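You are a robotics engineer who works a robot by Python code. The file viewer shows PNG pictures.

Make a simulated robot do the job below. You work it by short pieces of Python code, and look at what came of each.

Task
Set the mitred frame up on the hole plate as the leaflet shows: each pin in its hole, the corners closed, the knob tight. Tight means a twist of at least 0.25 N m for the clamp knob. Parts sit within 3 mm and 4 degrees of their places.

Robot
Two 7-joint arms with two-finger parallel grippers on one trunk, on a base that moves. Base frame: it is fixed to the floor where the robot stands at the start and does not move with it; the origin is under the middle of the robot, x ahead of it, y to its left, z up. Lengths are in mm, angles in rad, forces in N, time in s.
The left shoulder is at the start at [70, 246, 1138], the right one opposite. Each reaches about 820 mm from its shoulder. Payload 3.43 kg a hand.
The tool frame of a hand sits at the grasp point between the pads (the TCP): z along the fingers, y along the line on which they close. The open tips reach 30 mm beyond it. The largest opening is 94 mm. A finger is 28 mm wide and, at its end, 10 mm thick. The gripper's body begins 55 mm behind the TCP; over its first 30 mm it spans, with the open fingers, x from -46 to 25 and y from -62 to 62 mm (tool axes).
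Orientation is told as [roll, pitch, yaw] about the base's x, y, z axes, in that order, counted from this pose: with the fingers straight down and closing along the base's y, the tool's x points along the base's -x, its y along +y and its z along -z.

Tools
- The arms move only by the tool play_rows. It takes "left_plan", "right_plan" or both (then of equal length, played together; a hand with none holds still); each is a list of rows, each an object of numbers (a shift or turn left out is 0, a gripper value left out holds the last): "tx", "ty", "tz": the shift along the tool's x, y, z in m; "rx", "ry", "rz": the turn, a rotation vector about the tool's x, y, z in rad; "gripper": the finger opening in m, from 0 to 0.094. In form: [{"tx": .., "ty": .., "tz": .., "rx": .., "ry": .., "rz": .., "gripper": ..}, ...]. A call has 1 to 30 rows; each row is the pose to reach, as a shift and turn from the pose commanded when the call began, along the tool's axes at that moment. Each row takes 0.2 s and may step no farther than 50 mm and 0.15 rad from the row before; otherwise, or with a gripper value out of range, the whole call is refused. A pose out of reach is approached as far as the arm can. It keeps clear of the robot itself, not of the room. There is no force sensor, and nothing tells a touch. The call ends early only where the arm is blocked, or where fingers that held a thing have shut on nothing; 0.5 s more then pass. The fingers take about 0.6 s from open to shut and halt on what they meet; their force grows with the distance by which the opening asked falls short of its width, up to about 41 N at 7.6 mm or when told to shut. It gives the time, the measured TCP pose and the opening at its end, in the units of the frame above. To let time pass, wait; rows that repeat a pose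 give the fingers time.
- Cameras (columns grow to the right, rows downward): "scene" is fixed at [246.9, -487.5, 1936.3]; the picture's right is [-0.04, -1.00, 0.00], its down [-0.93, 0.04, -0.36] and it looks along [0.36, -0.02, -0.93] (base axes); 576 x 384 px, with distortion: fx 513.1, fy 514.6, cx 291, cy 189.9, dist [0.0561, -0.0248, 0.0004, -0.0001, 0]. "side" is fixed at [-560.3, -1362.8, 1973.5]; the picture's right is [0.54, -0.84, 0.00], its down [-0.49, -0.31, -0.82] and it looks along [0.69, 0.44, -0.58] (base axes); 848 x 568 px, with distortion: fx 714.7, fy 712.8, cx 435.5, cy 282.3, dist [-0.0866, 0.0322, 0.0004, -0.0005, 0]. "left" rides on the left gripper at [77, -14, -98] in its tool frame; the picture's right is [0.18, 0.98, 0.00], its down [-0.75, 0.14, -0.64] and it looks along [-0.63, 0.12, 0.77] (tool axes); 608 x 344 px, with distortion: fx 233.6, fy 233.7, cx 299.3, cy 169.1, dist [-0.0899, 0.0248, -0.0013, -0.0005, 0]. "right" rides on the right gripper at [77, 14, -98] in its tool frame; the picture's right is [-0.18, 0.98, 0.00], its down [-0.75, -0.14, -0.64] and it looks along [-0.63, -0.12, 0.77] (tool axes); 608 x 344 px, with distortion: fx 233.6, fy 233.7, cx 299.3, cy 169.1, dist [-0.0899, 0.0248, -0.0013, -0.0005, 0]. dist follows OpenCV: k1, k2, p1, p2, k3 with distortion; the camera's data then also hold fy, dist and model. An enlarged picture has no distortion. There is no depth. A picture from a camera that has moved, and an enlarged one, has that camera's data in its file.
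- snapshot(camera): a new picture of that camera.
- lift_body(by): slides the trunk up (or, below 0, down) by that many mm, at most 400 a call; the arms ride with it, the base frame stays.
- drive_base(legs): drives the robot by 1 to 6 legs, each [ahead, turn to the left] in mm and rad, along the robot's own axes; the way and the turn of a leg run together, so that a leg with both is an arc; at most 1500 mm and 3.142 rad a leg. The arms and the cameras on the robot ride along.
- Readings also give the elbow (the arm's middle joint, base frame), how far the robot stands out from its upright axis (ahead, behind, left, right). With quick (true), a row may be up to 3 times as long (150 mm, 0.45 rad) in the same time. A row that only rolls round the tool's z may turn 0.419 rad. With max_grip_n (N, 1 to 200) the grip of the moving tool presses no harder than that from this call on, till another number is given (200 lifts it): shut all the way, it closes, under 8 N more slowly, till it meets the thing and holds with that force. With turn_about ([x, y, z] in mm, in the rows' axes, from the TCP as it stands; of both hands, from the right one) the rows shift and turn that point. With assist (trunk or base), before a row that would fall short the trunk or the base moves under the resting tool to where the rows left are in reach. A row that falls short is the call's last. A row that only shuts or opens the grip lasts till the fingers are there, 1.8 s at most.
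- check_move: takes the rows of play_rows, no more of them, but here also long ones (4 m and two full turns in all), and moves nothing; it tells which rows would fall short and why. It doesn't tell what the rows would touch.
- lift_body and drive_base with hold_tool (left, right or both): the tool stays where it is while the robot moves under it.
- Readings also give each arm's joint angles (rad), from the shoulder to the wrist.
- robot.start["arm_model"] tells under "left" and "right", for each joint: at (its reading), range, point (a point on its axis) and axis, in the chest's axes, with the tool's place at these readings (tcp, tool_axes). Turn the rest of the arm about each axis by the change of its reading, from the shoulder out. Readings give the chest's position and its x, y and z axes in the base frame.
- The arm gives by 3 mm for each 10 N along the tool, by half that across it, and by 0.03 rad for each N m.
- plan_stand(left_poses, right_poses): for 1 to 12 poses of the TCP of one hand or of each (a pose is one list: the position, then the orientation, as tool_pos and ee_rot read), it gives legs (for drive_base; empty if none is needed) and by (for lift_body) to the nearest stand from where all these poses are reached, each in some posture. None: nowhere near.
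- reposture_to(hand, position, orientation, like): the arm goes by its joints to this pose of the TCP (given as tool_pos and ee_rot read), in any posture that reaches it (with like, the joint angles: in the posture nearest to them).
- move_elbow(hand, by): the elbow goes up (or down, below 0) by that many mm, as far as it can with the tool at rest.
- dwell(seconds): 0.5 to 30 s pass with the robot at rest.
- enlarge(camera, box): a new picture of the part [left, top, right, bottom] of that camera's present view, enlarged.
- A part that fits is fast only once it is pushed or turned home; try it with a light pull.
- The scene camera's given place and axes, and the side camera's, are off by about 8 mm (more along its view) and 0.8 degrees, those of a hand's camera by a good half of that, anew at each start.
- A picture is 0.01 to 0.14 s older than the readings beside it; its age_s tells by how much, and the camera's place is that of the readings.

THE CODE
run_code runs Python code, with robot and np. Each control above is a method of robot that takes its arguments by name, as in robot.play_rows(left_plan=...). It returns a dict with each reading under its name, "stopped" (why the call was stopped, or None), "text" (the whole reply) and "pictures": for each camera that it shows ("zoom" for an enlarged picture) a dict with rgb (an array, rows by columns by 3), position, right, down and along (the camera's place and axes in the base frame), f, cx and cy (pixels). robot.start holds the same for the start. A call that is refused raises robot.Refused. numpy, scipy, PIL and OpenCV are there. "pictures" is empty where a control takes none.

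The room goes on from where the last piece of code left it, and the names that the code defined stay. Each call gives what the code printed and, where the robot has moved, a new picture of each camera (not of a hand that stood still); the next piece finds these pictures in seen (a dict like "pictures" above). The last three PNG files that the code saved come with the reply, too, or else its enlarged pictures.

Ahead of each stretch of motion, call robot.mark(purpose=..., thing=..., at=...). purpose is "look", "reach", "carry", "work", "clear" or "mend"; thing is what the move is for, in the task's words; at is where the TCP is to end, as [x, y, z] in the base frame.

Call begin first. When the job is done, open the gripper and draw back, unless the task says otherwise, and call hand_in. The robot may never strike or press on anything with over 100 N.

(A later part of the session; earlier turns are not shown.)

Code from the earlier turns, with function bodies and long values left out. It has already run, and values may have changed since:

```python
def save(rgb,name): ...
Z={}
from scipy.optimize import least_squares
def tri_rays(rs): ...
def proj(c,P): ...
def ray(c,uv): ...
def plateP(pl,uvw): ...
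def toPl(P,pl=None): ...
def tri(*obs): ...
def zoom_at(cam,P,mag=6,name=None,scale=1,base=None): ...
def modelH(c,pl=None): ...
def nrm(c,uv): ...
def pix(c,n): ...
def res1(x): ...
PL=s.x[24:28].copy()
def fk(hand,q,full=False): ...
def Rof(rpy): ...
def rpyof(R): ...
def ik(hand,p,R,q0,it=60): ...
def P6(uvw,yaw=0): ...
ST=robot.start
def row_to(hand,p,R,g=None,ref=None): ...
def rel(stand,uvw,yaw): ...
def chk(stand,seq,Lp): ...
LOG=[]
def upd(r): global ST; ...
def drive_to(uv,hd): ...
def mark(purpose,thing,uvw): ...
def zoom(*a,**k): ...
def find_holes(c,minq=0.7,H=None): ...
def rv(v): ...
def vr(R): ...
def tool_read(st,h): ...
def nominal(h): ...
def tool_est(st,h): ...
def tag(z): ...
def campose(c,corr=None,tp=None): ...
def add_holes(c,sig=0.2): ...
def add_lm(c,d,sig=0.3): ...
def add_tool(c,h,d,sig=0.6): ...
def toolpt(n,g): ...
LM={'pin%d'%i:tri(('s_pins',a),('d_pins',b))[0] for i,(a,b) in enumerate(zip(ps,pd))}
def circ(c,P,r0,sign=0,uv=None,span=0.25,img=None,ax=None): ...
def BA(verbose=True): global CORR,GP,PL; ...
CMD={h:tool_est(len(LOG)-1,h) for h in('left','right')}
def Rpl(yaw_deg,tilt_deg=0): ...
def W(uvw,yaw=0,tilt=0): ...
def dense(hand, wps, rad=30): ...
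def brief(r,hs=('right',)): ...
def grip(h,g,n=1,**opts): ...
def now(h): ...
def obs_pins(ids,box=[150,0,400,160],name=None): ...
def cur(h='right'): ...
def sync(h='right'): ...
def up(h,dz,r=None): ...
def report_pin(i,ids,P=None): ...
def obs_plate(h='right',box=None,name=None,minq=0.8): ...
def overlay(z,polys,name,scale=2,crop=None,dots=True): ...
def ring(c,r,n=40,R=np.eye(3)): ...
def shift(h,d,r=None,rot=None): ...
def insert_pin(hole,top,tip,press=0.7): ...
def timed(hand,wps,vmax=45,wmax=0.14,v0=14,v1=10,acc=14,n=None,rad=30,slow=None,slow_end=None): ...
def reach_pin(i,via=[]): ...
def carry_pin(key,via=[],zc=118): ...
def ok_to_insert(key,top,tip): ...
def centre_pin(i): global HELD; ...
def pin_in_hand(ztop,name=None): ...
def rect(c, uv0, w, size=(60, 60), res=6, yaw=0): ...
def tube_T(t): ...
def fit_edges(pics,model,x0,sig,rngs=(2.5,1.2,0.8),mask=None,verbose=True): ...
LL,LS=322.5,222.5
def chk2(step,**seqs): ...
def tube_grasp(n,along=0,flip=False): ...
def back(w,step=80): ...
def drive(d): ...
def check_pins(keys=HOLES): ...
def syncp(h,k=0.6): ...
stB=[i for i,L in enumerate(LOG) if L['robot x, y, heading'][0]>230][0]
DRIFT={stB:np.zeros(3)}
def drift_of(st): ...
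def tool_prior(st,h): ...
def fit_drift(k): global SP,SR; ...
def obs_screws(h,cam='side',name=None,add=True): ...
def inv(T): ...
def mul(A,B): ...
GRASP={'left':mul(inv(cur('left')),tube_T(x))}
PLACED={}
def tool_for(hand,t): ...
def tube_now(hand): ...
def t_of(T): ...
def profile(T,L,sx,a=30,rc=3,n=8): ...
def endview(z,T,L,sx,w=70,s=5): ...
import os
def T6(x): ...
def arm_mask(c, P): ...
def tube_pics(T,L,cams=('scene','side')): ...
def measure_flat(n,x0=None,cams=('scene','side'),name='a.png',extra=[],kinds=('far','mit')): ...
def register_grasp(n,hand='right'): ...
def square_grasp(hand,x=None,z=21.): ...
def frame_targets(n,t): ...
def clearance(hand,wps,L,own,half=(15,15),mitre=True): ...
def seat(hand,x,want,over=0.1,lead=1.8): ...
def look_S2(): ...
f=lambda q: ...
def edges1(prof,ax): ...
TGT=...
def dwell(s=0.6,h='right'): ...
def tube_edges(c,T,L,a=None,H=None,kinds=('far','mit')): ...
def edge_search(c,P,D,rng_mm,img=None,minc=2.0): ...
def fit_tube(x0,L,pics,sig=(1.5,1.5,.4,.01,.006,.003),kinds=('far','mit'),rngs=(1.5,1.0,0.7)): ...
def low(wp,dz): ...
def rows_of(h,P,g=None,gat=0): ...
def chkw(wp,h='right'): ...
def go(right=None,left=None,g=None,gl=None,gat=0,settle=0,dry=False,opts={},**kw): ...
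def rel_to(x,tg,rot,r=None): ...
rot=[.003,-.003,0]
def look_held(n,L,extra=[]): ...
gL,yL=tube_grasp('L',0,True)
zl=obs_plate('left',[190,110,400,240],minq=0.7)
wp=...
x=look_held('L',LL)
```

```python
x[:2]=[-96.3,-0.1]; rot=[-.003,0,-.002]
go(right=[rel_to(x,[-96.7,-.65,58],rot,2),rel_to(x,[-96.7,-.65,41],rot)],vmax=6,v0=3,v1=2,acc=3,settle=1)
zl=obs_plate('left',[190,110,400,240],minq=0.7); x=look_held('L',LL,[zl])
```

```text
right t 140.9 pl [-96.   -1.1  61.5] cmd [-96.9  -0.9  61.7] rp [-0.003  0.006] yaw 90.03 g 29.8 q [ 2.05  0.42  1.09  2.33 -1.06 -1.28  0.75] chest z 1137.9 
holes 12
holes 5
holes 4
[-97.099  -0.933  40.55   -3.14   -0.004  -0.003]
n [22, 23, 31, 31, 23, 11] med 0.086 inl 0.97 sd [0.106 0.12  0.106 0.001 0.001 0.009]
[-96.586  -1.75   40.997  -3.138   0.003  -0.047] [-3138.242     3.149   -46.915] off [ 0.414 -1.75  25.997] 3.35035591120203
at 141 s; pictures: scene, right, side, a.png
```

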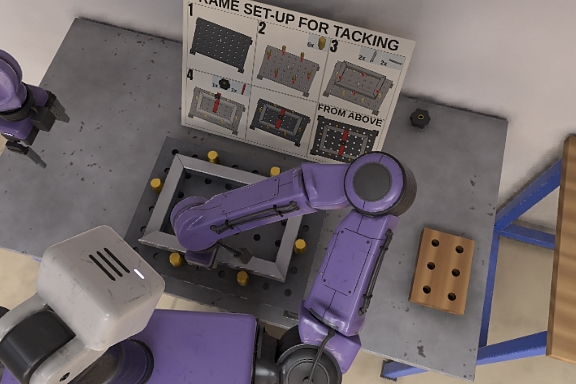

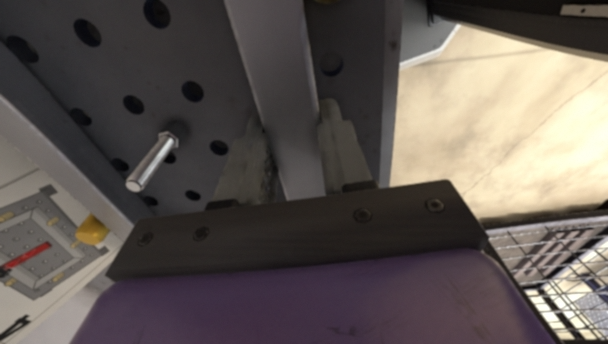

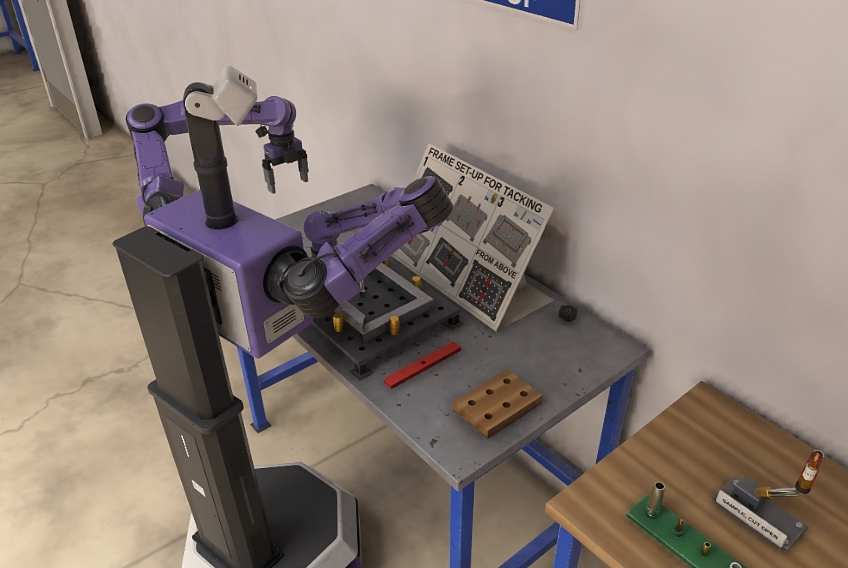

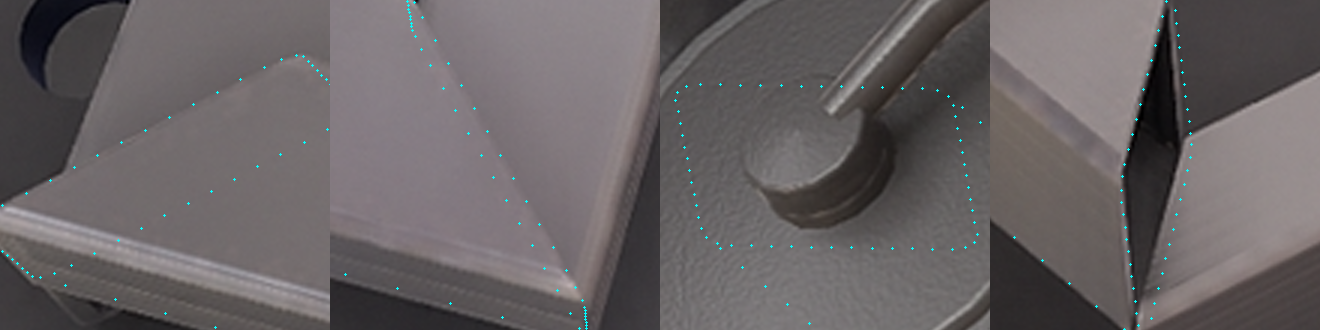

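```python
def fit_edges(pics,model,x0,sig,rngs=(2.5,1.2,0.8),mask=None,verbose=True):
    x=np.array(x0,float); x0=x.copy()
    for rng in rngs:
        M=[]
        for c in pics:
            P,D,K=model(c,x); q,n,sc,ok=edge_search(c,P,D,rng)
            if mask: ok&=mask(c,P)
            M.append((c,q,n,sc,ok,K))
        def e(y): return np.concatenate([(((proj(c,model(c,y)[0])-q)*n).sum(1)/sc)[ok]/0.2 for c,q,n,sc,ok,K in M])
        def f(y):
            r=e(y); return np.r_[0.6*np.sign(r)*np.sqrt(np.log1p(r*r)),(y-x0)/sig]
        s=least_squares(f,x,x_scale=np.minimum(sig,1)); x=s.x
    if verbose: print('n',[int(m[4].sum()) for m in M],'med',round(float(np.median(np.abs(e(x))))*.2,3),'inl',round(float((np.abs(e(x))<1.5).mean()),2))
    return x
x=look_held('L',LL); xh=t_of(tube_now('right')); x[:3]=(x[:3]+xh[:3])/2; print(x)
assert abs(x[2]-41)<1 and abs(x[4])<0.008
rot=[0.001,0,-.001]
go(right=[rel_to(x,[-96.7,-.65,36],rot,2),rel_to(x,[-96.7,-.65,20],rot,1),rel_to(x,[-96.0,-.65,16.8],rot,.8),rel_to(x,[-96.0,-.65,14.8],rot)],vmax=5,v0=3,v1=1,acc=3,slow_end=(4,1.6),settle=3)
x=look_held('L',LL)
def corners(name='b.png',mag=12):
    ims=[]
    for c in[(97,147),(97,-147),(-97,147),(-97,-147)]:
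        z=zoom_at('scene',plateP(PL,[*c,30]),mag); ims.append(rect(z,c,30,(50,50),8))
    save(np.clip(np.vstack([np.hstack(ims[:2]),np.hstack(ims[2:])])*1.3,0,255),name)
corners()
```

```text
holes 5
holes 5
[-97.034  -0.87   40.511  -3.14   -0.004  -0.002]
n [21, 23, 31, 31, 14] med 0.093 inl 0.93
[-96.874  -1.674  40.748  -3.139  -0.001  -0.003] [-3138.603    -1.354    -3.174] off [ 0.126 -1.674 25.748] 2.989256411987995
[-96.954  -1.272  40.63   -3.139  -0.001  -0.003]
right t 143.3 pl [-93.9   0.4  36.1] cmd [-95.9  -0.3  35.9] rp [-0.003  0.002] yaw 90.02 g 29.8 q [ 2.    0.38  1.03  2.31 -1.15 -1.23  0.77] chest z 1138.0 
holes 4
holes 3
[-96.4     0.23   14.452  -3.139  -0.002  -0.001]
n [22, 23, 37, 37, 14] med 0.065 inl 1.0
[-96.35   -0.578  14.861  -3.14   -0.002  -0.001] [-3140.031    -2.411    -0.696] off [ 0.65  -0.578 -0.139] 1.5619007900768977
at 143 s; pictures: scene, right, side, a.png, b.png
```

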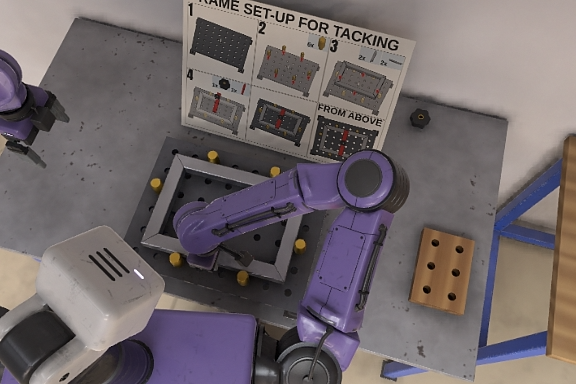

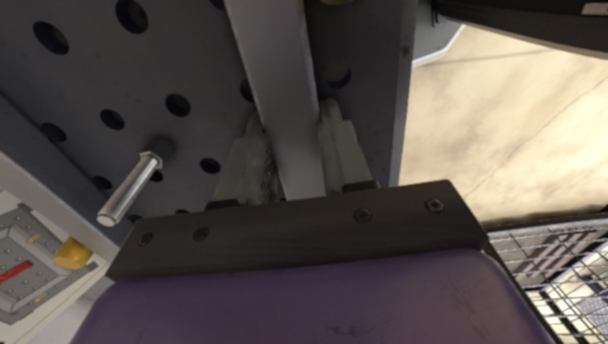

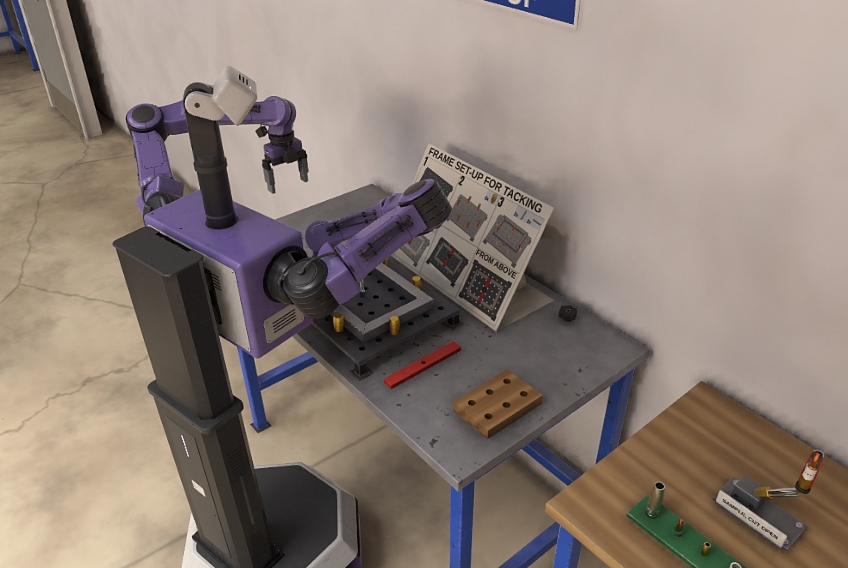

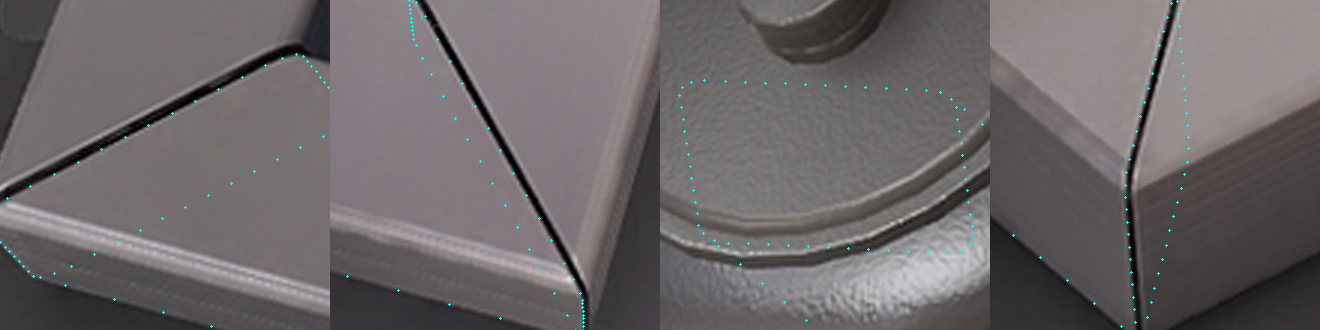

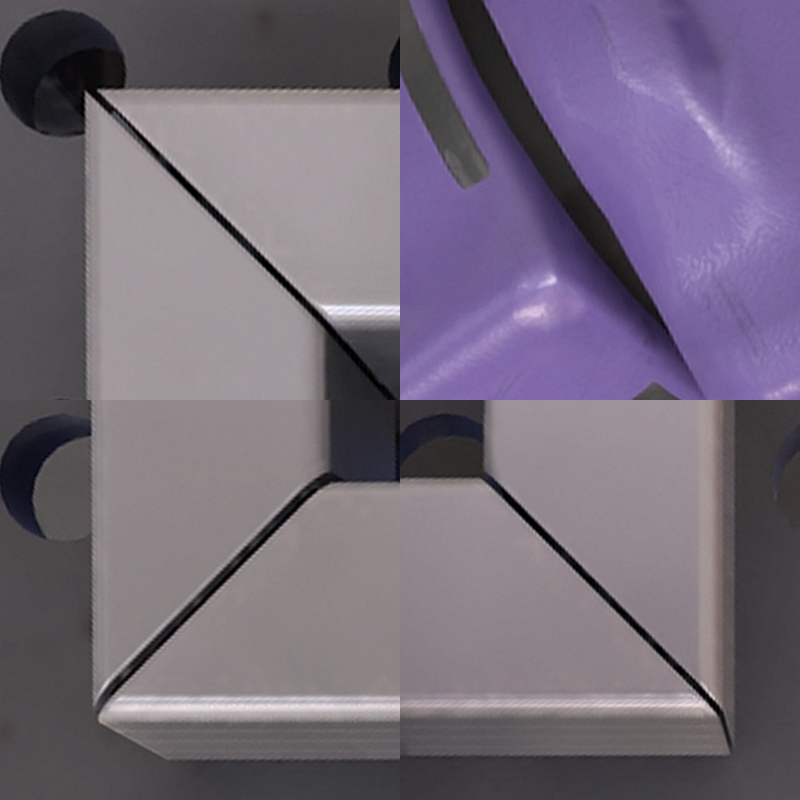

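```python
mark('work','mitred tube',toPl(tool_for('right',TGT['L']+[1,0,0,0])[0]))
go(right=[shift('right',[0.65,0.15,0],rot=[0,0,-.001])],vmax=1,v0=1,v1=1,acc=2,settle=3)
x=look_held('L',LL); corners('a.png')
def bar_edges(c,T,L=220,Wd=30,H=12):
    P=[];D=[]
    for s in(1,-1):
        for xx in np.linspace(-L/2+3,L/2-3,50): P.append([xx,s*Wd/2,H/2]);D.append([-s,0,0])
        for y in np.linspace(-Wd/2+3,Wd/2-3,12): P.append([s*L/2,y,H/2]);D.append([0,s,0])
    return T[0]+np.array(P)@T[1].T,np.array(D,float)@T[1].T,None
bp=[dict(Z[p_+k],img=Z[p_+k]['rgb'][...,0].astype(float)-Z[p_+k]['rgb'][...,1]*1.) for p_ in('s6_','d6_') for k in('barfar','barnear')]
xb=fit_edges(bp,lambda c,x:bar_edges(c,tube_T(x[:4]),x[4],x[5]),[-17.2,-276,-44,np.radians(89.5),220,30],np.array([3,3,3,.03,3,3])); print('bar',xb,np.degrees(xb[3]))
P=plateP(PL,[xb[0],xb[1],xb[2]+6]); rs=[circ(Z[k],P,5.5,1,span=.3) for k in('s6_barfar','d6_barfar')]; print(rs,toPl(tri_rays([ray(Z[k],r[0]) for k,r in zip(('s6_barfar','d6_barfar'),rs)])[0]))
P=plateP(PL,[394,-377.5,-22]); rs=[circ(Z[k],P,6.5,-1,span=.25) for k in('s6_knob','d6_knob')]; KN=toPl(tri_rays([ray(Z[k],r[0]) for k,r in zip(('s6_knob','d6_knob'),rs)])[0]); print(rs,KN,circ(Z['s6_knob'],plateP(PL,KN),5.2,1))
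im=np.hstack([rect(Z[k],KN[:2],KN[2],(70,70),10) for k in('s6_knob','d6_knob')]); save(np.clip(im*2.2,0,255),'b.png')
```

```text
right t 144.2 pl [-95.1   0.5  35.6] cmd [-95.3  -0.1  35.9] rp [0. 0.] yaw 89.45 g 29.8 q [ 2.01  0.38  1.03  2.31 -1.15 -1.23  0.77] chest z 1138.0 
holes 5
holes 4
[-95.924  -0.372  14.506   3.136  -0.     -0.   ]
n [22, 23, 37, 37, 14] med 0.067 inl 1.0
[-95.918  -1.233  14.829   3.135  -0.002  -0.001] [3135.303   -1.891   -0.573] off [ 1.082 -1.233 -0.171] -6.289700105980511
n [66, 56, 123, 124] med 0.03 inl 1.0
bar [ -17.604 -276.231  -44.05     1.567  220.439   30.07 ] 89.7831349153218
[(array([253.328, 358.226]), np.float64(5.635468501361007), 0.9375, 5.84101401412479), (array([302.435, 354.051]), np.float64(5.6061097750314), 1.0, 4.606906114416887)] [ -17.062 -276.258  -38.117]
[(array([298.91 , 184.785]), np.float64(6.309265677440607), 1.0, 11.264642976264895), (array([425.368, 274.901]), np.float64(6.310760082988317), 1.0, 9.526316921946407)] [ 393.695 -377.819  -22.216] (array([298.992, 184.704]), np.float64(5.229933350415394), 1.0, 12.158561742408047)
at 144 s; pictures: scene, side, a.png, b.png
```

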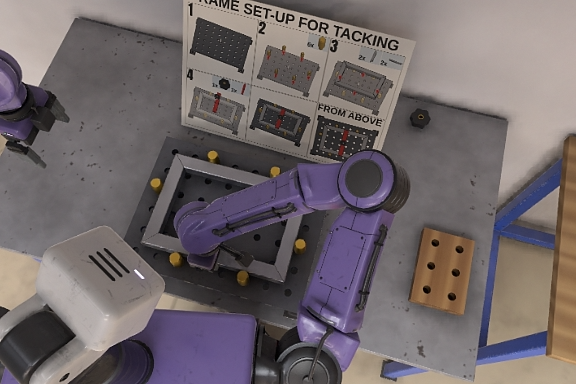

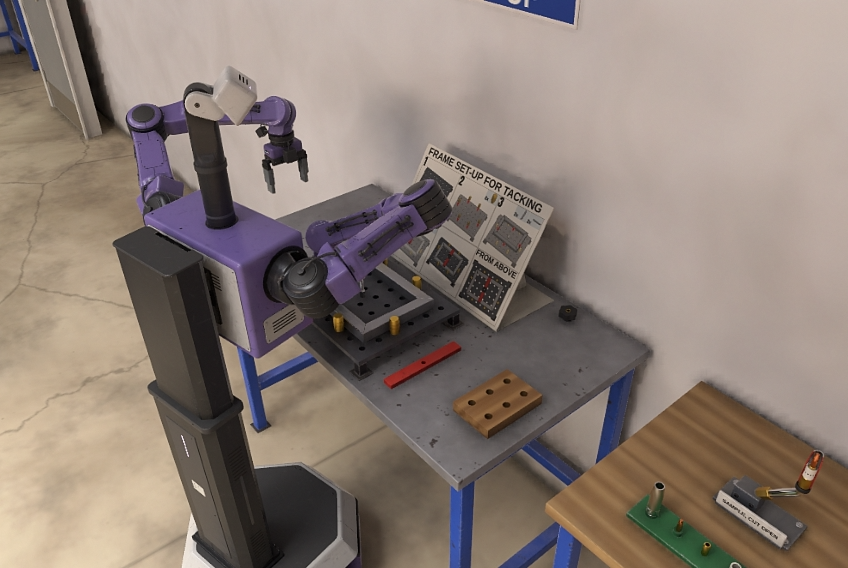

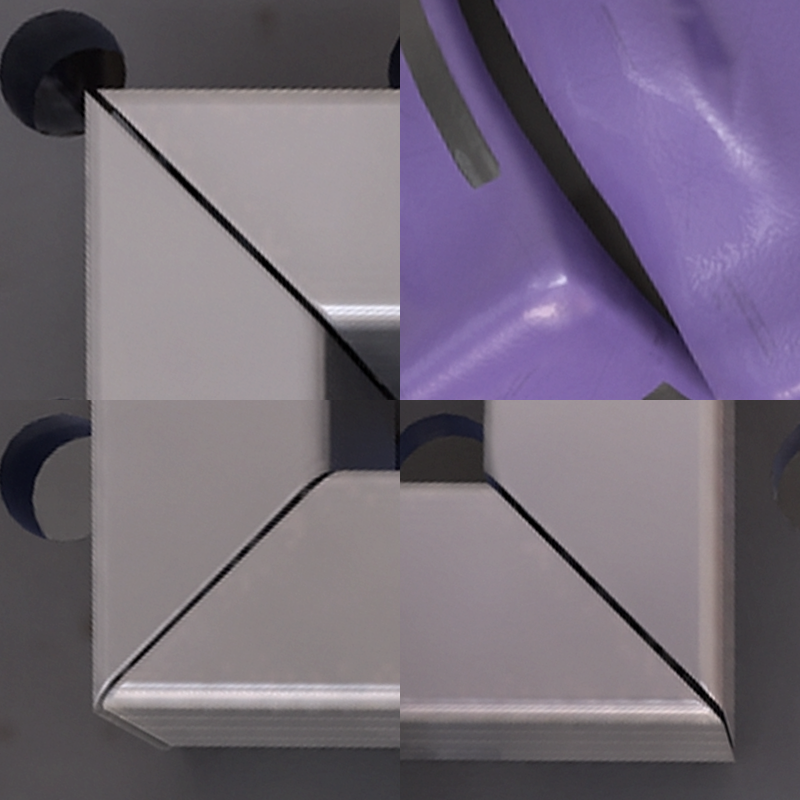

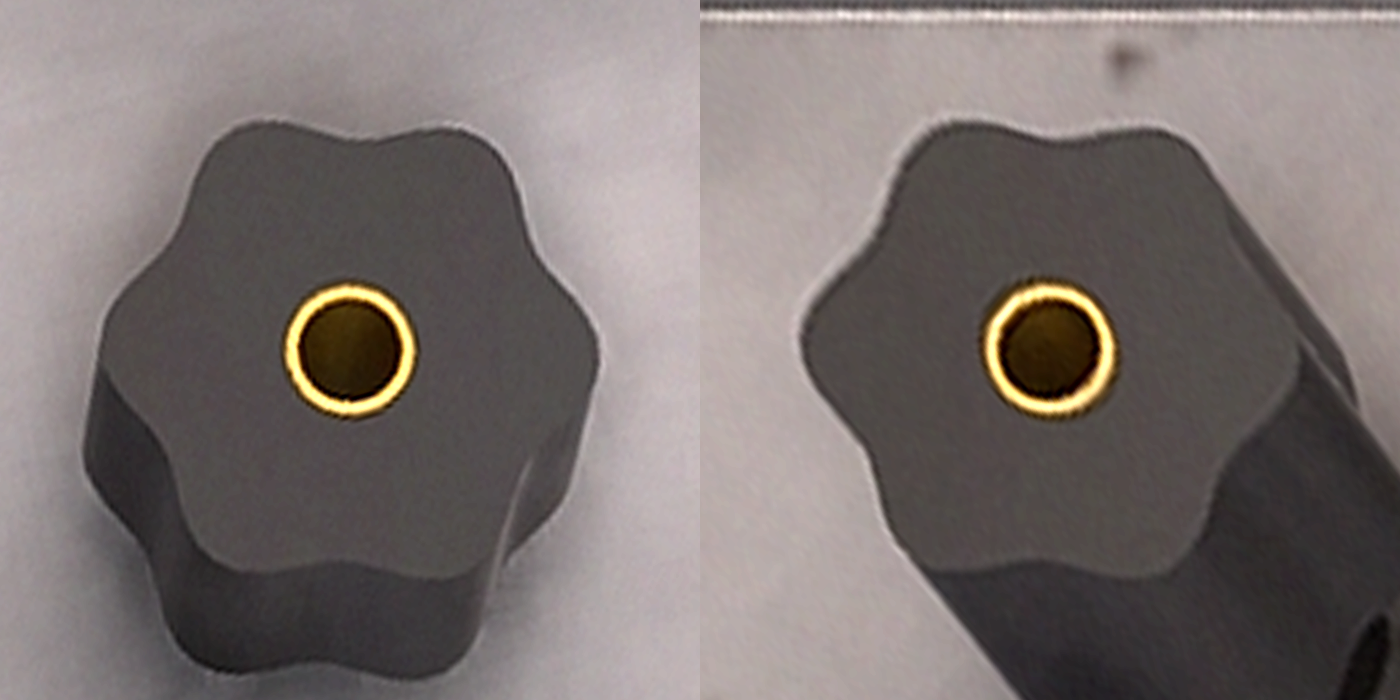

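```python
PLACED['L']=np.r_[x[:2],15,x[3]]
BAR=np.array([-17.15,-276.25,-44.05,xb[3]]); gB=np.r_[BAR[:2],-17.5]; yB=np.degrees(BAR[3])-90
w1=[up('right',58,20),W([-45,-110,98],50)+(50,),W(gB+[8,0,80],yB+4)+(25,),W(gB,yB)]
go(right=w1,dry=True)
print(chkw(w1+[W(gB+[0,0,30],yB),W([15,-255,95],0),W([0,-70,116],0),W([0,0,116],0),W([0,0,62],0)]))
```

```text
17 rows: every row is in reach
every row is in reach
at 144 s; pictures: scene, side
```

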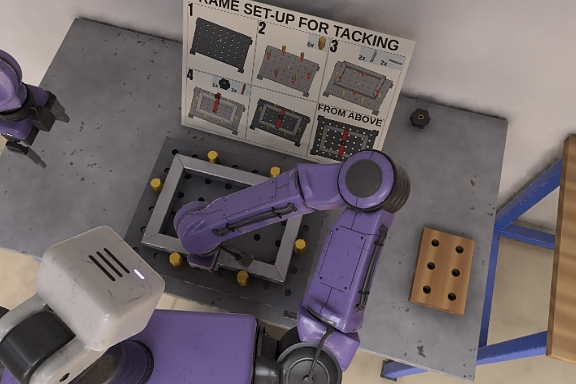

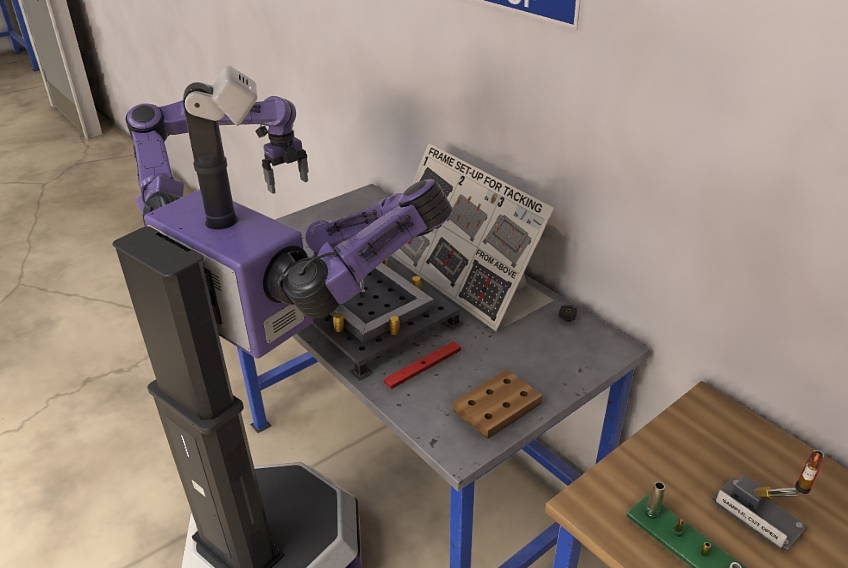

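```python
mark('clear','mitred tube',toPl(CMD['right'][0])); grip('right',48)
mark('reach','clamp bar',gB)
go(right=[up('right',58,20),W([-45,-110,100],50)+(50,),W(gB+[10,0,105],yB+3)+(25,),W(gB+[0,0,35],yB)+(20,),W(gB,yB)],v1=5)
obs_plate('right',[0,0,608,240],minq=0.7); obs_screws('right'); BA(False); p,R=cur(); print(toPl(p),mul(inv(cur()),tube_T(BAR)))
zl=obs_plate('left',[190,110,400,240],minq=0.7); corners('a.png')
```

```text
right t 144.8 pl [-94.9   0.8  35.5] cmd [-95.2  -0.1  35.9] rp [-0.002  0.   ] yaw 89.45 g 47.6 q [ 2.01  0.38  1.03  2.3  -1.15 -1.22  0.77] chest z 1138.0 
right t 148.9 pl [ -16.7 -276.1  -16.8] cmd [ -17.1 -276.3  -17.5] rp [-0.003 -0.004] yaw -0.16 g 47.6 q [ 2.54  1.95  0.25  2.41 -1.45 -1.9   1.5 ] chest z 1137.2 
holes 1
screws right side [-4.6  8. ] [0.2, 18.9, 29.3, -0.5] False
[ -17.952 -276.313  -17.61 ] (array([-0.68 ,  0.146, 26.443]), array([[-1.   , -0.004, -0.005],
       [-0.004,  1.   , -0.003],
       [ 0.005, -0.003, -1.   ]]))
holes 10
at 149 s; pictures: scene, right, side, a.png
```

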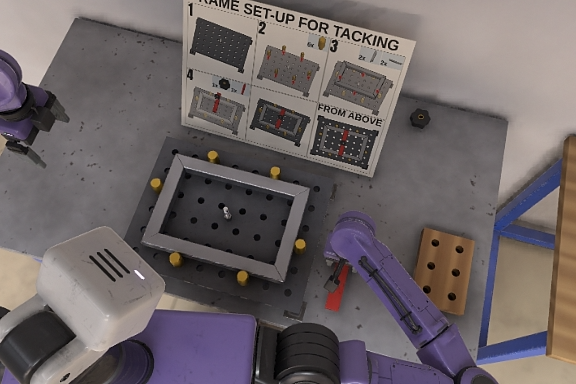

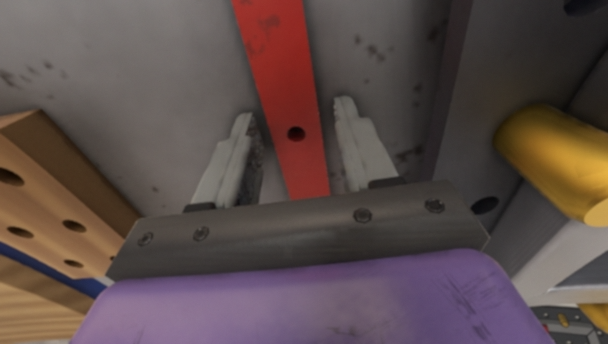

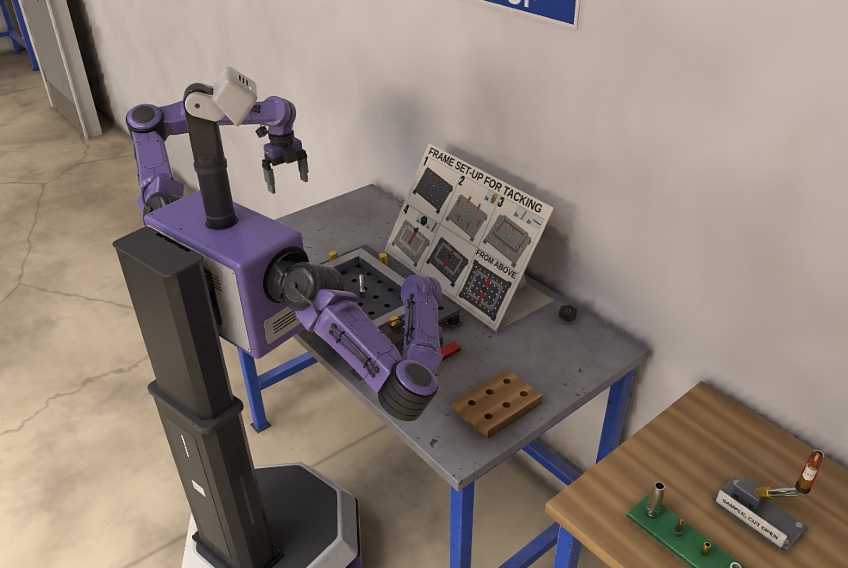

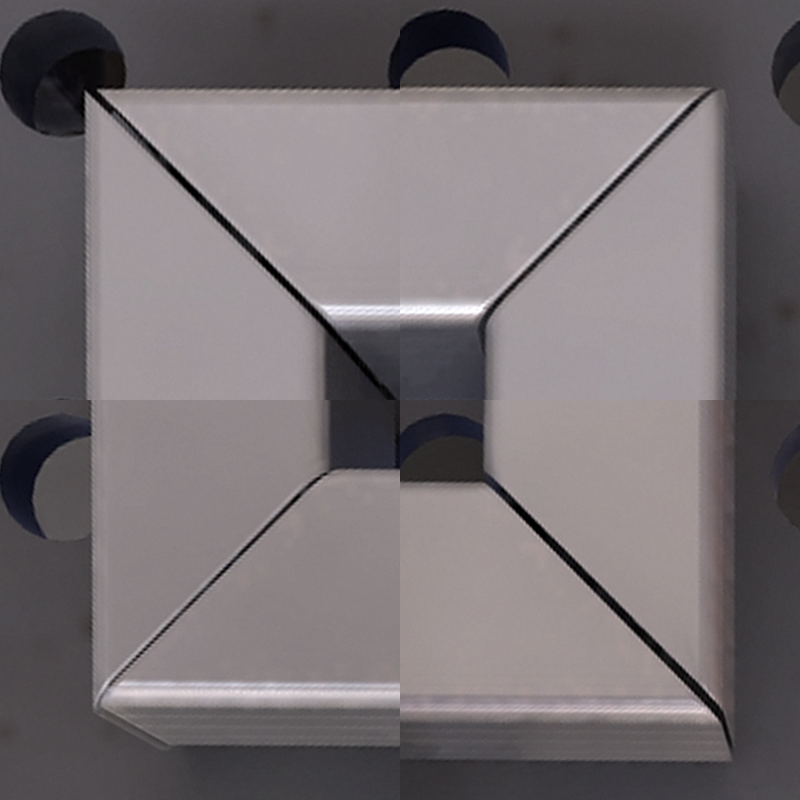

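```python
for n in TGT: PLACED[n]=measure_flat(n,PLACED[n],extra=[zl],name=None)[:4]
grip('right',0)
def circle_in_hand(zz,r,sign,name=None,box=[240,80,360,190],xy=(0,0),chan=None):
    z=zoom('right',box,name,1.5); p,R=cur(); q=circ(z,p+R@[xy[0],xy[1],zz],r,sign,span=.3,ax=(R[:,0],R[:,1]),img=None if chan is None else chan(z['rgb'].astype(float)))
    o,d=ray(z,q[0]); o=R.T@(o-p); d=R.T@d[0]; P=o+d*(zz-o[2])/d[2]; print('circle in hand',P,np.round(q[1:],2)); return P
hb=circle_in_hand(20.45,5.6,1)
GRASP['right']=(hb+[0,0,6],np.diag([-1.,1,-1]))
TB=np.array([0,0,36,np.pi/2])
wp=[up('right',45,25),W([15,-262,92],0)+(30,),W([0,-90,116],0)+(40,),tool_for('right',TB+[0,0,54,0])+(9,),tool_for('right',TB+[0,0,42.5,0])]
assert clearance('right',wp,220,None,(15,6),False)>4
mark('carry','clamp bar',toPl(tool_for('right',TB)[0]))
go(right=wp,v0=6,acc=11,v1=4,settle=1)
obs_plate('right',[0,0,608,240],minq=0.7); obs_plate('right',[90,0,520,240],minq=0.7); obs_screws('right'); obs_screws('right','scene',add=False); BA(False)
hb2=circle_in_hand(20.45,5.6,1,'a.png'); T=tube_now('right'); print(t_of(T))
red=lambda z:dict(z,img=z['rgb'][...,0].astype(float)-z['rgb'][...,1])
pics=[red(z) for z in tube_pics(T,220)+[zoom('right',[170,0,430,240])]]
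x=fit_edges(pics,lambda c,x:bar_edges(c,T6(x),220.4),t_of(T),np.array([1,1,.7,.01,.006,.003]),mask=arm_mask); print(x,x[3:]*1e3)
```

```text
n [45, 44, 47, 47, 34] med 0.062 inl 0.98
T4 off [-0.05  -0.374 -0.     1.008]
n [43, 44, 0, 0, 28] med 0.076 inl 0.84
L off [ 1.029 -1.011  0.    -5.576]
n [51, 47, 44, 44, 79] med 0.075 inl 0.94
S2 off [ 0.611 -0.313  0.     4.964]
n [48, 53, 17, 17, 0] med 0.021 inl 1.0
S1 off [ 0.778 -0.36   0.    -0.915]
right t 149.7 pl [ -17.2 -276.5  -17. ] cmd [ -17.1 -276.3  -17.5] rp [-0.003 -0.004] yaw -0.16 g 29.9 q [ 2.54  1.95  0.25  2.41 -1.45 -1.9   1.5 ] chest z 1137.2 
circle in hand [-0.838 -0.123 20.45 ] [5.54 0.85 2.93]
{'FR': (39.5, 0.55), 'R': (25.7, 0.41), 'stud': (11.0, 1.0)}
right t 152.8 pl [ -0.9  -0.3 105.5] cmd [ -0.8   0.1 105. ] rp [-0.002  0.   ] yaw -0.1 g 29.9 q [ 2.26  0.43  0.94  2.09 -0.77 -1.24  1.9 ] chest z 1139.0 
holes 7
holes 11
screws right side [-3.4  4.4] [7.6, 5.3, 4.7, -0.5] False
screws right scene [ 1.6 -5.4] [26.5, -0.9, 20.1, 23.4] True
circle in hand [-0.566 -0.065 20.45 ] [5.87 0.54 2.97]
[-0.52  -0.005 77.955  1.569 -0.    -0.002]
n [2, 20, 15, 15, 34] med 0.066 inl 0.95
[-1.008  0.128 78.345  1.566 -0.006 -0.002] [1565.746   -5.881   -1.518]
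at 153 s; pictures: scene, right, side, a.png
```

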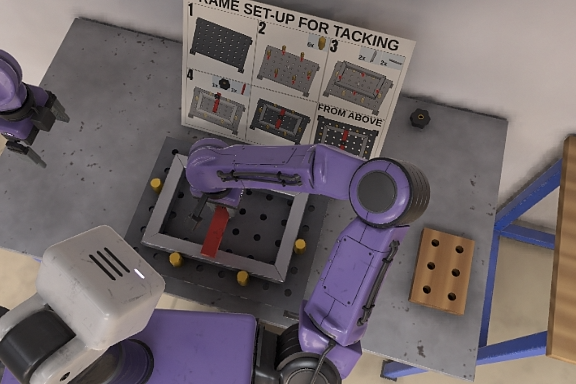

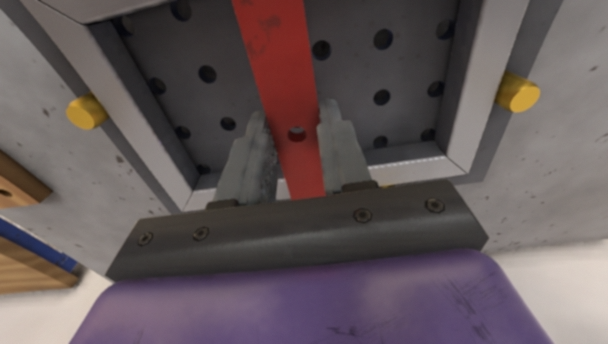

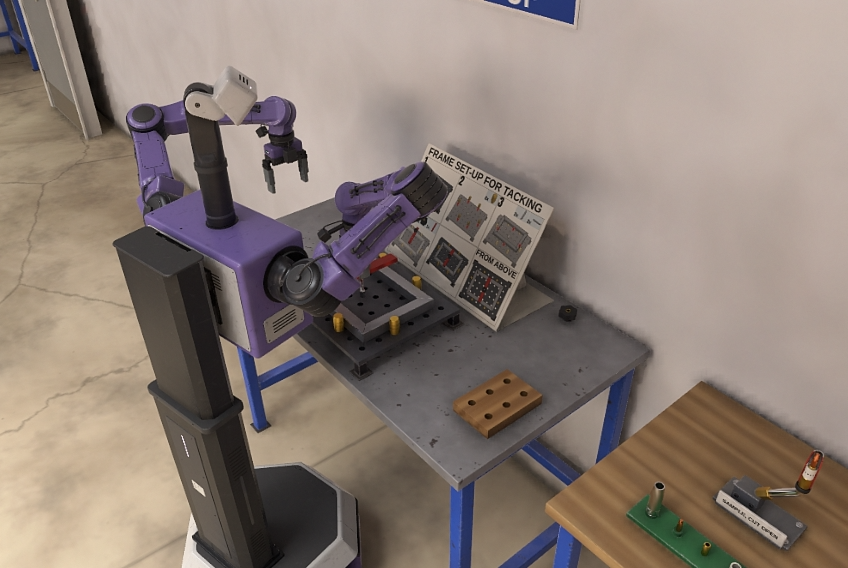

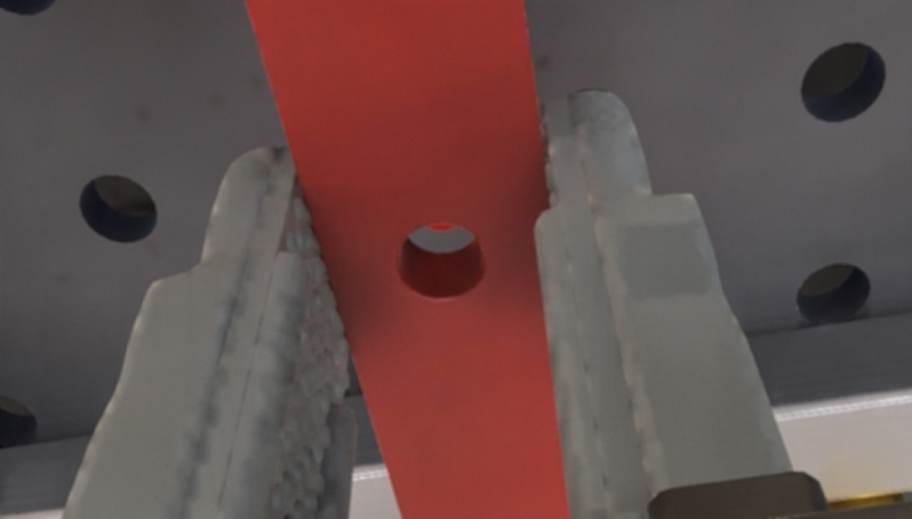

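```python
x[:3]=(x[:3]+t_of(T)[:3])/2
go(right=[rel_to(x,[0,0,76.5],[0,0,.002],.8),rel_to(x,[0,0,68],[0,0,.002])],vmax=3,v0=2,v1=2,acc=2,settle=1)
obs_plate('right',[0,0,608,240],minq=0.7); obs_plate('right',[90,0,520,240],minq=0.7); BA(False)
hb2=circle_in_hand(20.45,5.6,1,'a.png',chan=lambda a:a[...,0]-a[...,1]); x=t_of(tube_now('right')); print(x)
if abs(x[2]-68)<0.9 and np.linalg.norm(hb2-hb)<0.7:
    go(right=[rel_to(x,[0,0,64],None,1),rel_to(x,[0,0,35.6],None)],vmax=4.5,v0=2,v1=2,acc=2,settle=2)
    obs_plate('right',[0,0,608,240],minq=0.7); obs_plate('right',[90,0,520,240],minq=0.7); BA(False); x=t_of(tube_now('right')); print(x)
    zoom('right',[170,0,430,240],'b.png',1.5)
```

```text
right t 154.2 pl [ 0.8  0.1 94.2] cmd [-0.   0.1 94.8] rp [-0.002  0.   ] yaw -0.22 g 29.9 q [ 2.24  0.41  0.93  2.09 -0.8  -1.21  1.9 ] chest z 1139.0 
holes 6
holes 10
circle in hand [-0.695 -0.075 20.45 ] [5.69 0.83 2.84]
[ 0.301  0.22  67.315  1.569 -0.    -0.002]
right t 156.5 pl [-0.5  1.5 61.1] cmd [-0.3 -0.2 63.1] rp [-0.001 -0.002] yaw -0.28 g 29.9 q [ 2.17  0.39  0.9   2.08 -0.9  -1.15  1.92] chest z 1138.5 
holes 8
holes 10
[ 0.312  0.299 35.392  1.568  0.003 -0.002]
at 157 s; pictures: scene, right, side, a.png, b.png
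```

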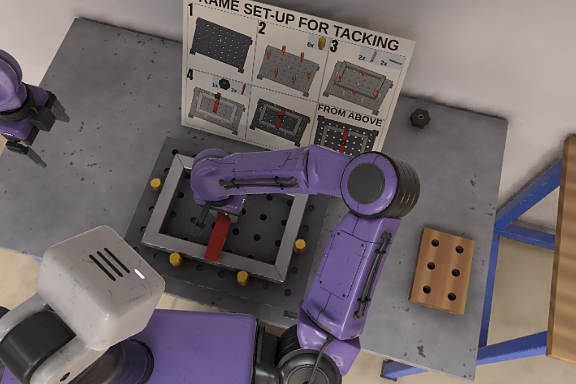

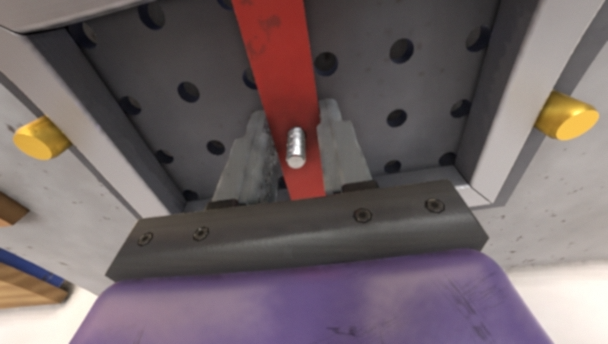

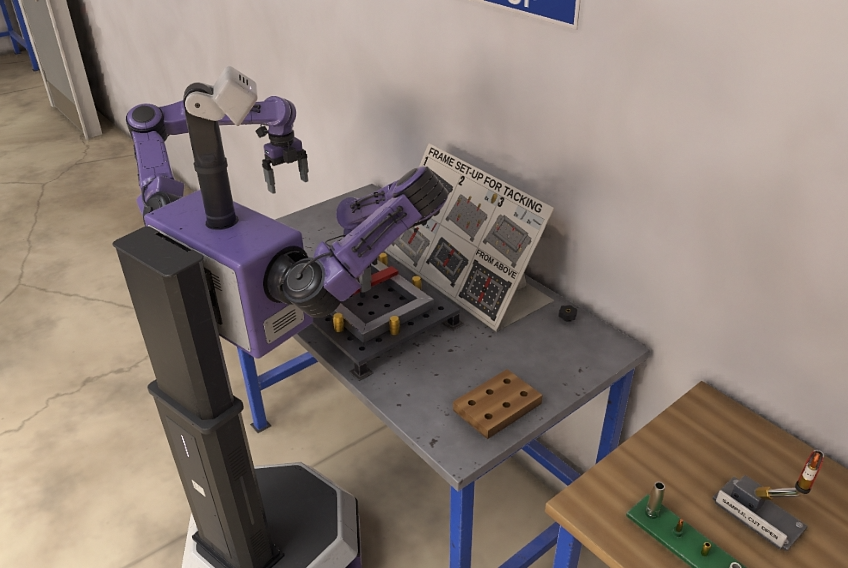

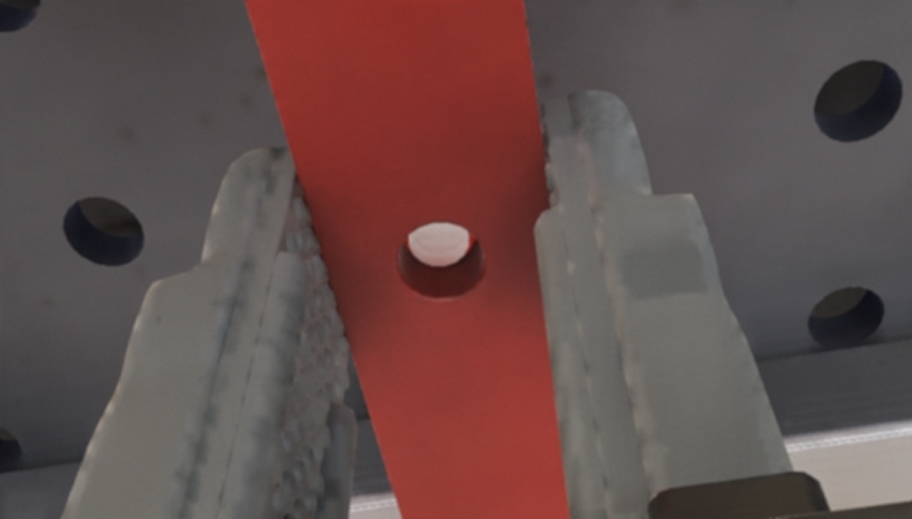

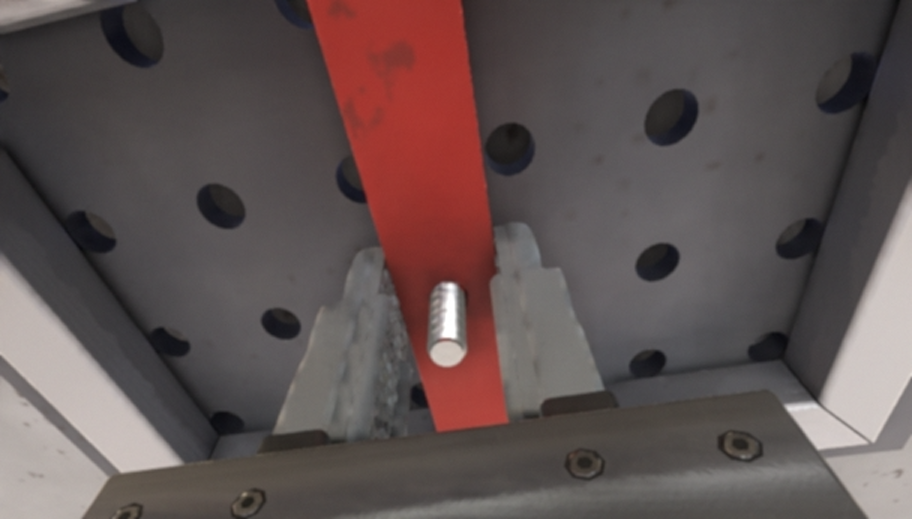

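```python
p,R=cur(); wr=p+[0,0,190]
def sph(z,c,r):
    o,Rc=campose(z); d=(c-o)/np.linalg.norm(c-o); e1=np.cross(d,[0,0,1]);e1/=np.linalg.norm(e1); return ring(c,r,60,np.c_[e1,np.cross(d,e1),d])
z=zoom_at('scene',wr,4); a=overlay(z,[sph(z,wr,r) for r in(1,50,70)],'a.png',2)
gK=np.r_[KN[:2],-12.]
for step in(100,115,130):
    print(step,chkw([up('right',50)]+[back(W(g_,29),step) for g_ in([250,-400,100],gK+[0,-10,50],gK)]))
for step in(0,60,115):
  for rng in[(-60,240),(-90,250),(-30,270)]:
    print(step,rng,chkw([back(W([0,0,100],y),step) for y in(29,rng[0],60,170,rng[1],170,60,rng[0])]))
print(ST['text'])
```

```text
100 every row is in reach
115 every row is in reach
130 every row is in reach
0 (-60, 240) every row is in reach
0 (-90, 250) every row is in reach
0 (-30, 270) every row is in reach
60 (-60, 240) every row is in reach
60 (-90, 250) every row is in reach
60 (-30, 270) every row is in reach
115 (-60, 240) every row is in reach
115 (-90, 250) every row is in reach
115 (-30, 270) every row is in reach
time_s: 156.5
left_tool_pos: [729.3, -31.7, 1072.2]
left_ee_rot: [0.002, -0.001, -1.884]
left_gripper_width: 94.2
left_joint angles: [2.494, 0.993, 0.841, 1.902, -0.532, -1.833, -0.49]
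left_elbow: [479.7, 195.1, 1267.8]
right_tool_pos: [623.0, -359.4, 910.6]
right_ee_rot: [-0.001, -0.002, -0.309]
right_gripper_width: 29.9
right_joint angles: [2.175, 0.387, 0.895, 2.08, -0.904, -1.15, 1.916]
right_elbow: [517.1, -625.2, 1279.9]
right joints allow a turn about the tool's z of: [2.094, -5.76]
trunk travel left (down, up): [-718.0, 122.0]
robot x, y, heading: [244.6, -262.1, -0.102]
stands out: [527.0, 272.0, 555.0, 406.0]
chest position: [244.9, -262.9, 1138.5]
chest axes: [[0.9954, -0.0953, -0.0006], [0.0953, 0.9954, 0.0], [0.0006, 0.0, 1.0]]
at 157 s; pictures: scene, side, a.png
```

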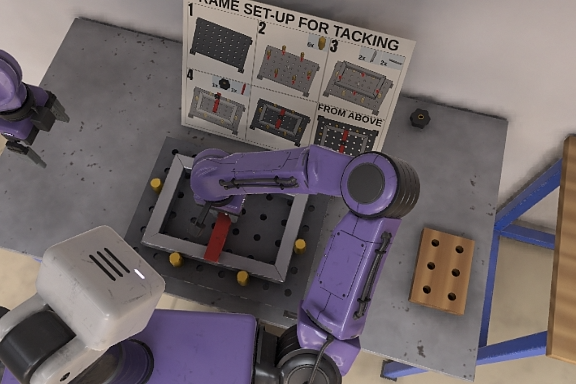

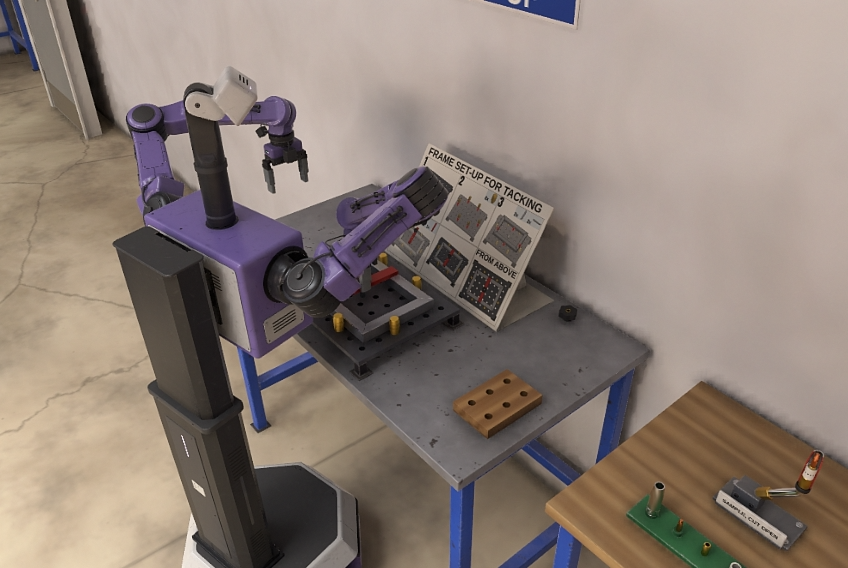

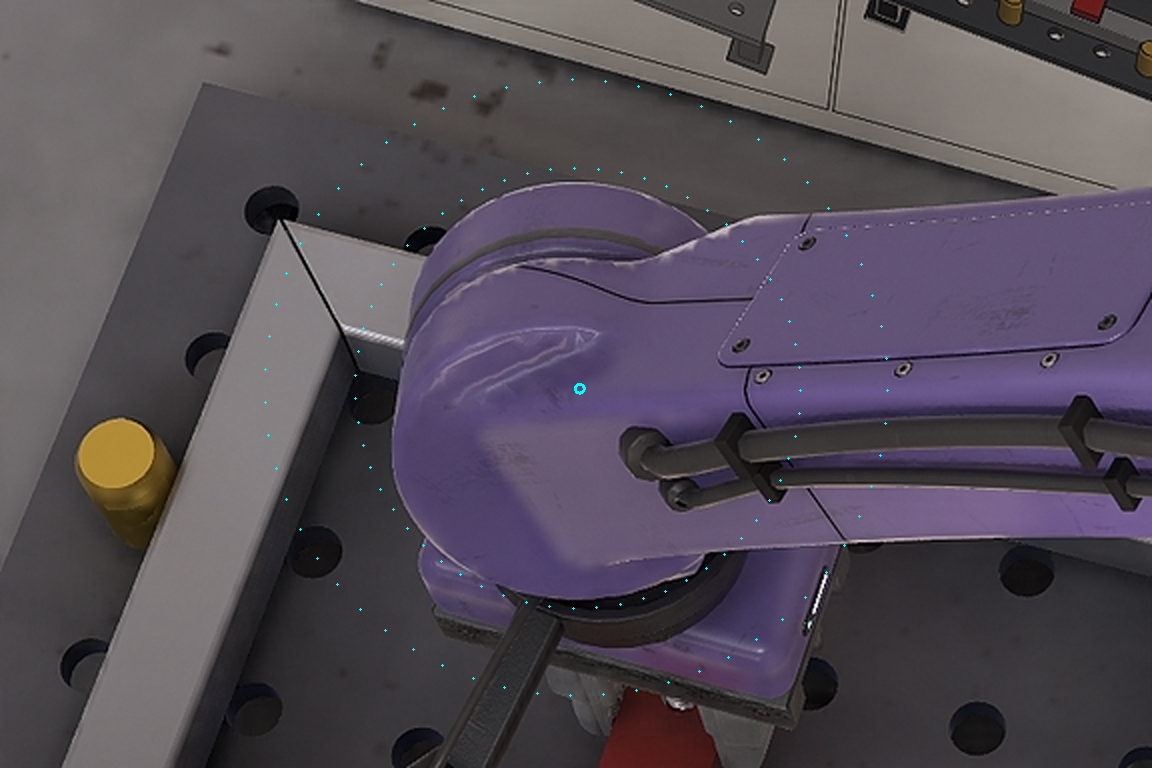

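```python
gK=np.r_[KN[:2],-11.]
mark('clear','clamp bar',toPl(CMD['right'][0])); grip('right',48)
mark('reach','clamp knob',gK)
go(right=[up('right',52,10),W([90,-290,105],18)+(70,),back(W(gK+[-6,-14,52],29),105)],g=62,gat=4)
drive(105)
stC=len(LOG)-1; DRIFT[stC]=DRIFT[stB].copy()
LM['knob']=KN.copy()
for k,r_ in zip(('s6_knob','d6_knob'),rs): add_lm(Z[k],{'knob':r_[0]})
def obs_knob(name=None):
    z=zoom('right',[220,50,400,190],name,1.5); rgb=z['rgb'].astype(float); y=rgb[...,0]-rgb[...,2]; q=proj(z,plateP(PL,LM['knob']))[0]
    Y,X=np.mgrid[:y.shape[0],:y.shape[1]]; m=(y>50)&(np.hypot(X-q[0],Y-q[1])<70); uv=np.array([X[m].mean(),Y[m].mean()])
    r=circ(z,plateP(PL,LM['knob']),6.3,-1,uv=uv,span=.2); print(r,r[0]-q); add_lm(z,{'knob':r[0]})
obs_knob('a.png'); obs_screws('right'); obs_plate('left',[150,100,420,240],minq=0.7); fit_drift(stC)
print(toPl(cur()[0]),toPl(ST['right_elbow']))
```

```text
right t 157.2 pl [-0.2  0.8 62. ] cmd [-0.3 -0.2 63.1] rp [-0.002 -0.004] yaw 0.18 g 47.7 q [ 2.17  0.39  0.9   2.08 -0.91 -1.15  1.91] chest z 1138.5 
right t 161.0 pl [ 285.1 -412.9   41.3] cmd [ 284.9 -413.4   41. ] rp [0.005 0.   ] yaw 28.77 g 61.7 q [ 1.85  0.9   0.8   0.93 -0.65 -1.49  0.02] chest z 1136.8 
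None [351.0, -269.0, -0.094] [104.8 -10.   -0.6]
right t 162.5 pl [ 385.2 -392.7   39.8] cmd [ 387.7 -391.8   41. ] rp [ 0.    -0.001] yaw 28.6 g 61.7 q [ 1.85  0.9   0.8   0.93 -0.65 -1.49  0.02] chest z 1136.2 
left t 162.5 pl [107.7 365.7 221.9] cmd [104.  366.6 224.5] rp [ 0.001 -0.001] yaw -90.63 g 94.2 q [ 2.5   0.99  0.84  1.9  -0.53 -1.83 -0.49] chest z 1136.2 
(array([306.842, 176.4  ]), np.float64(6.445704133962013), 1.0, 7.149232776740639) [ 2.137 -0.7  ]
screws right side [ 1.4 -0. ] [4.1, 0.9, 33.6, 39.4] False
holes 7
drift [-2.578 -0.377  3.94 ]
[ 385.013 -393.009   39.92 ] [  60.955 -396.608  319.564]
at 163 s; pictures: scene, right, left, side, a.png
```

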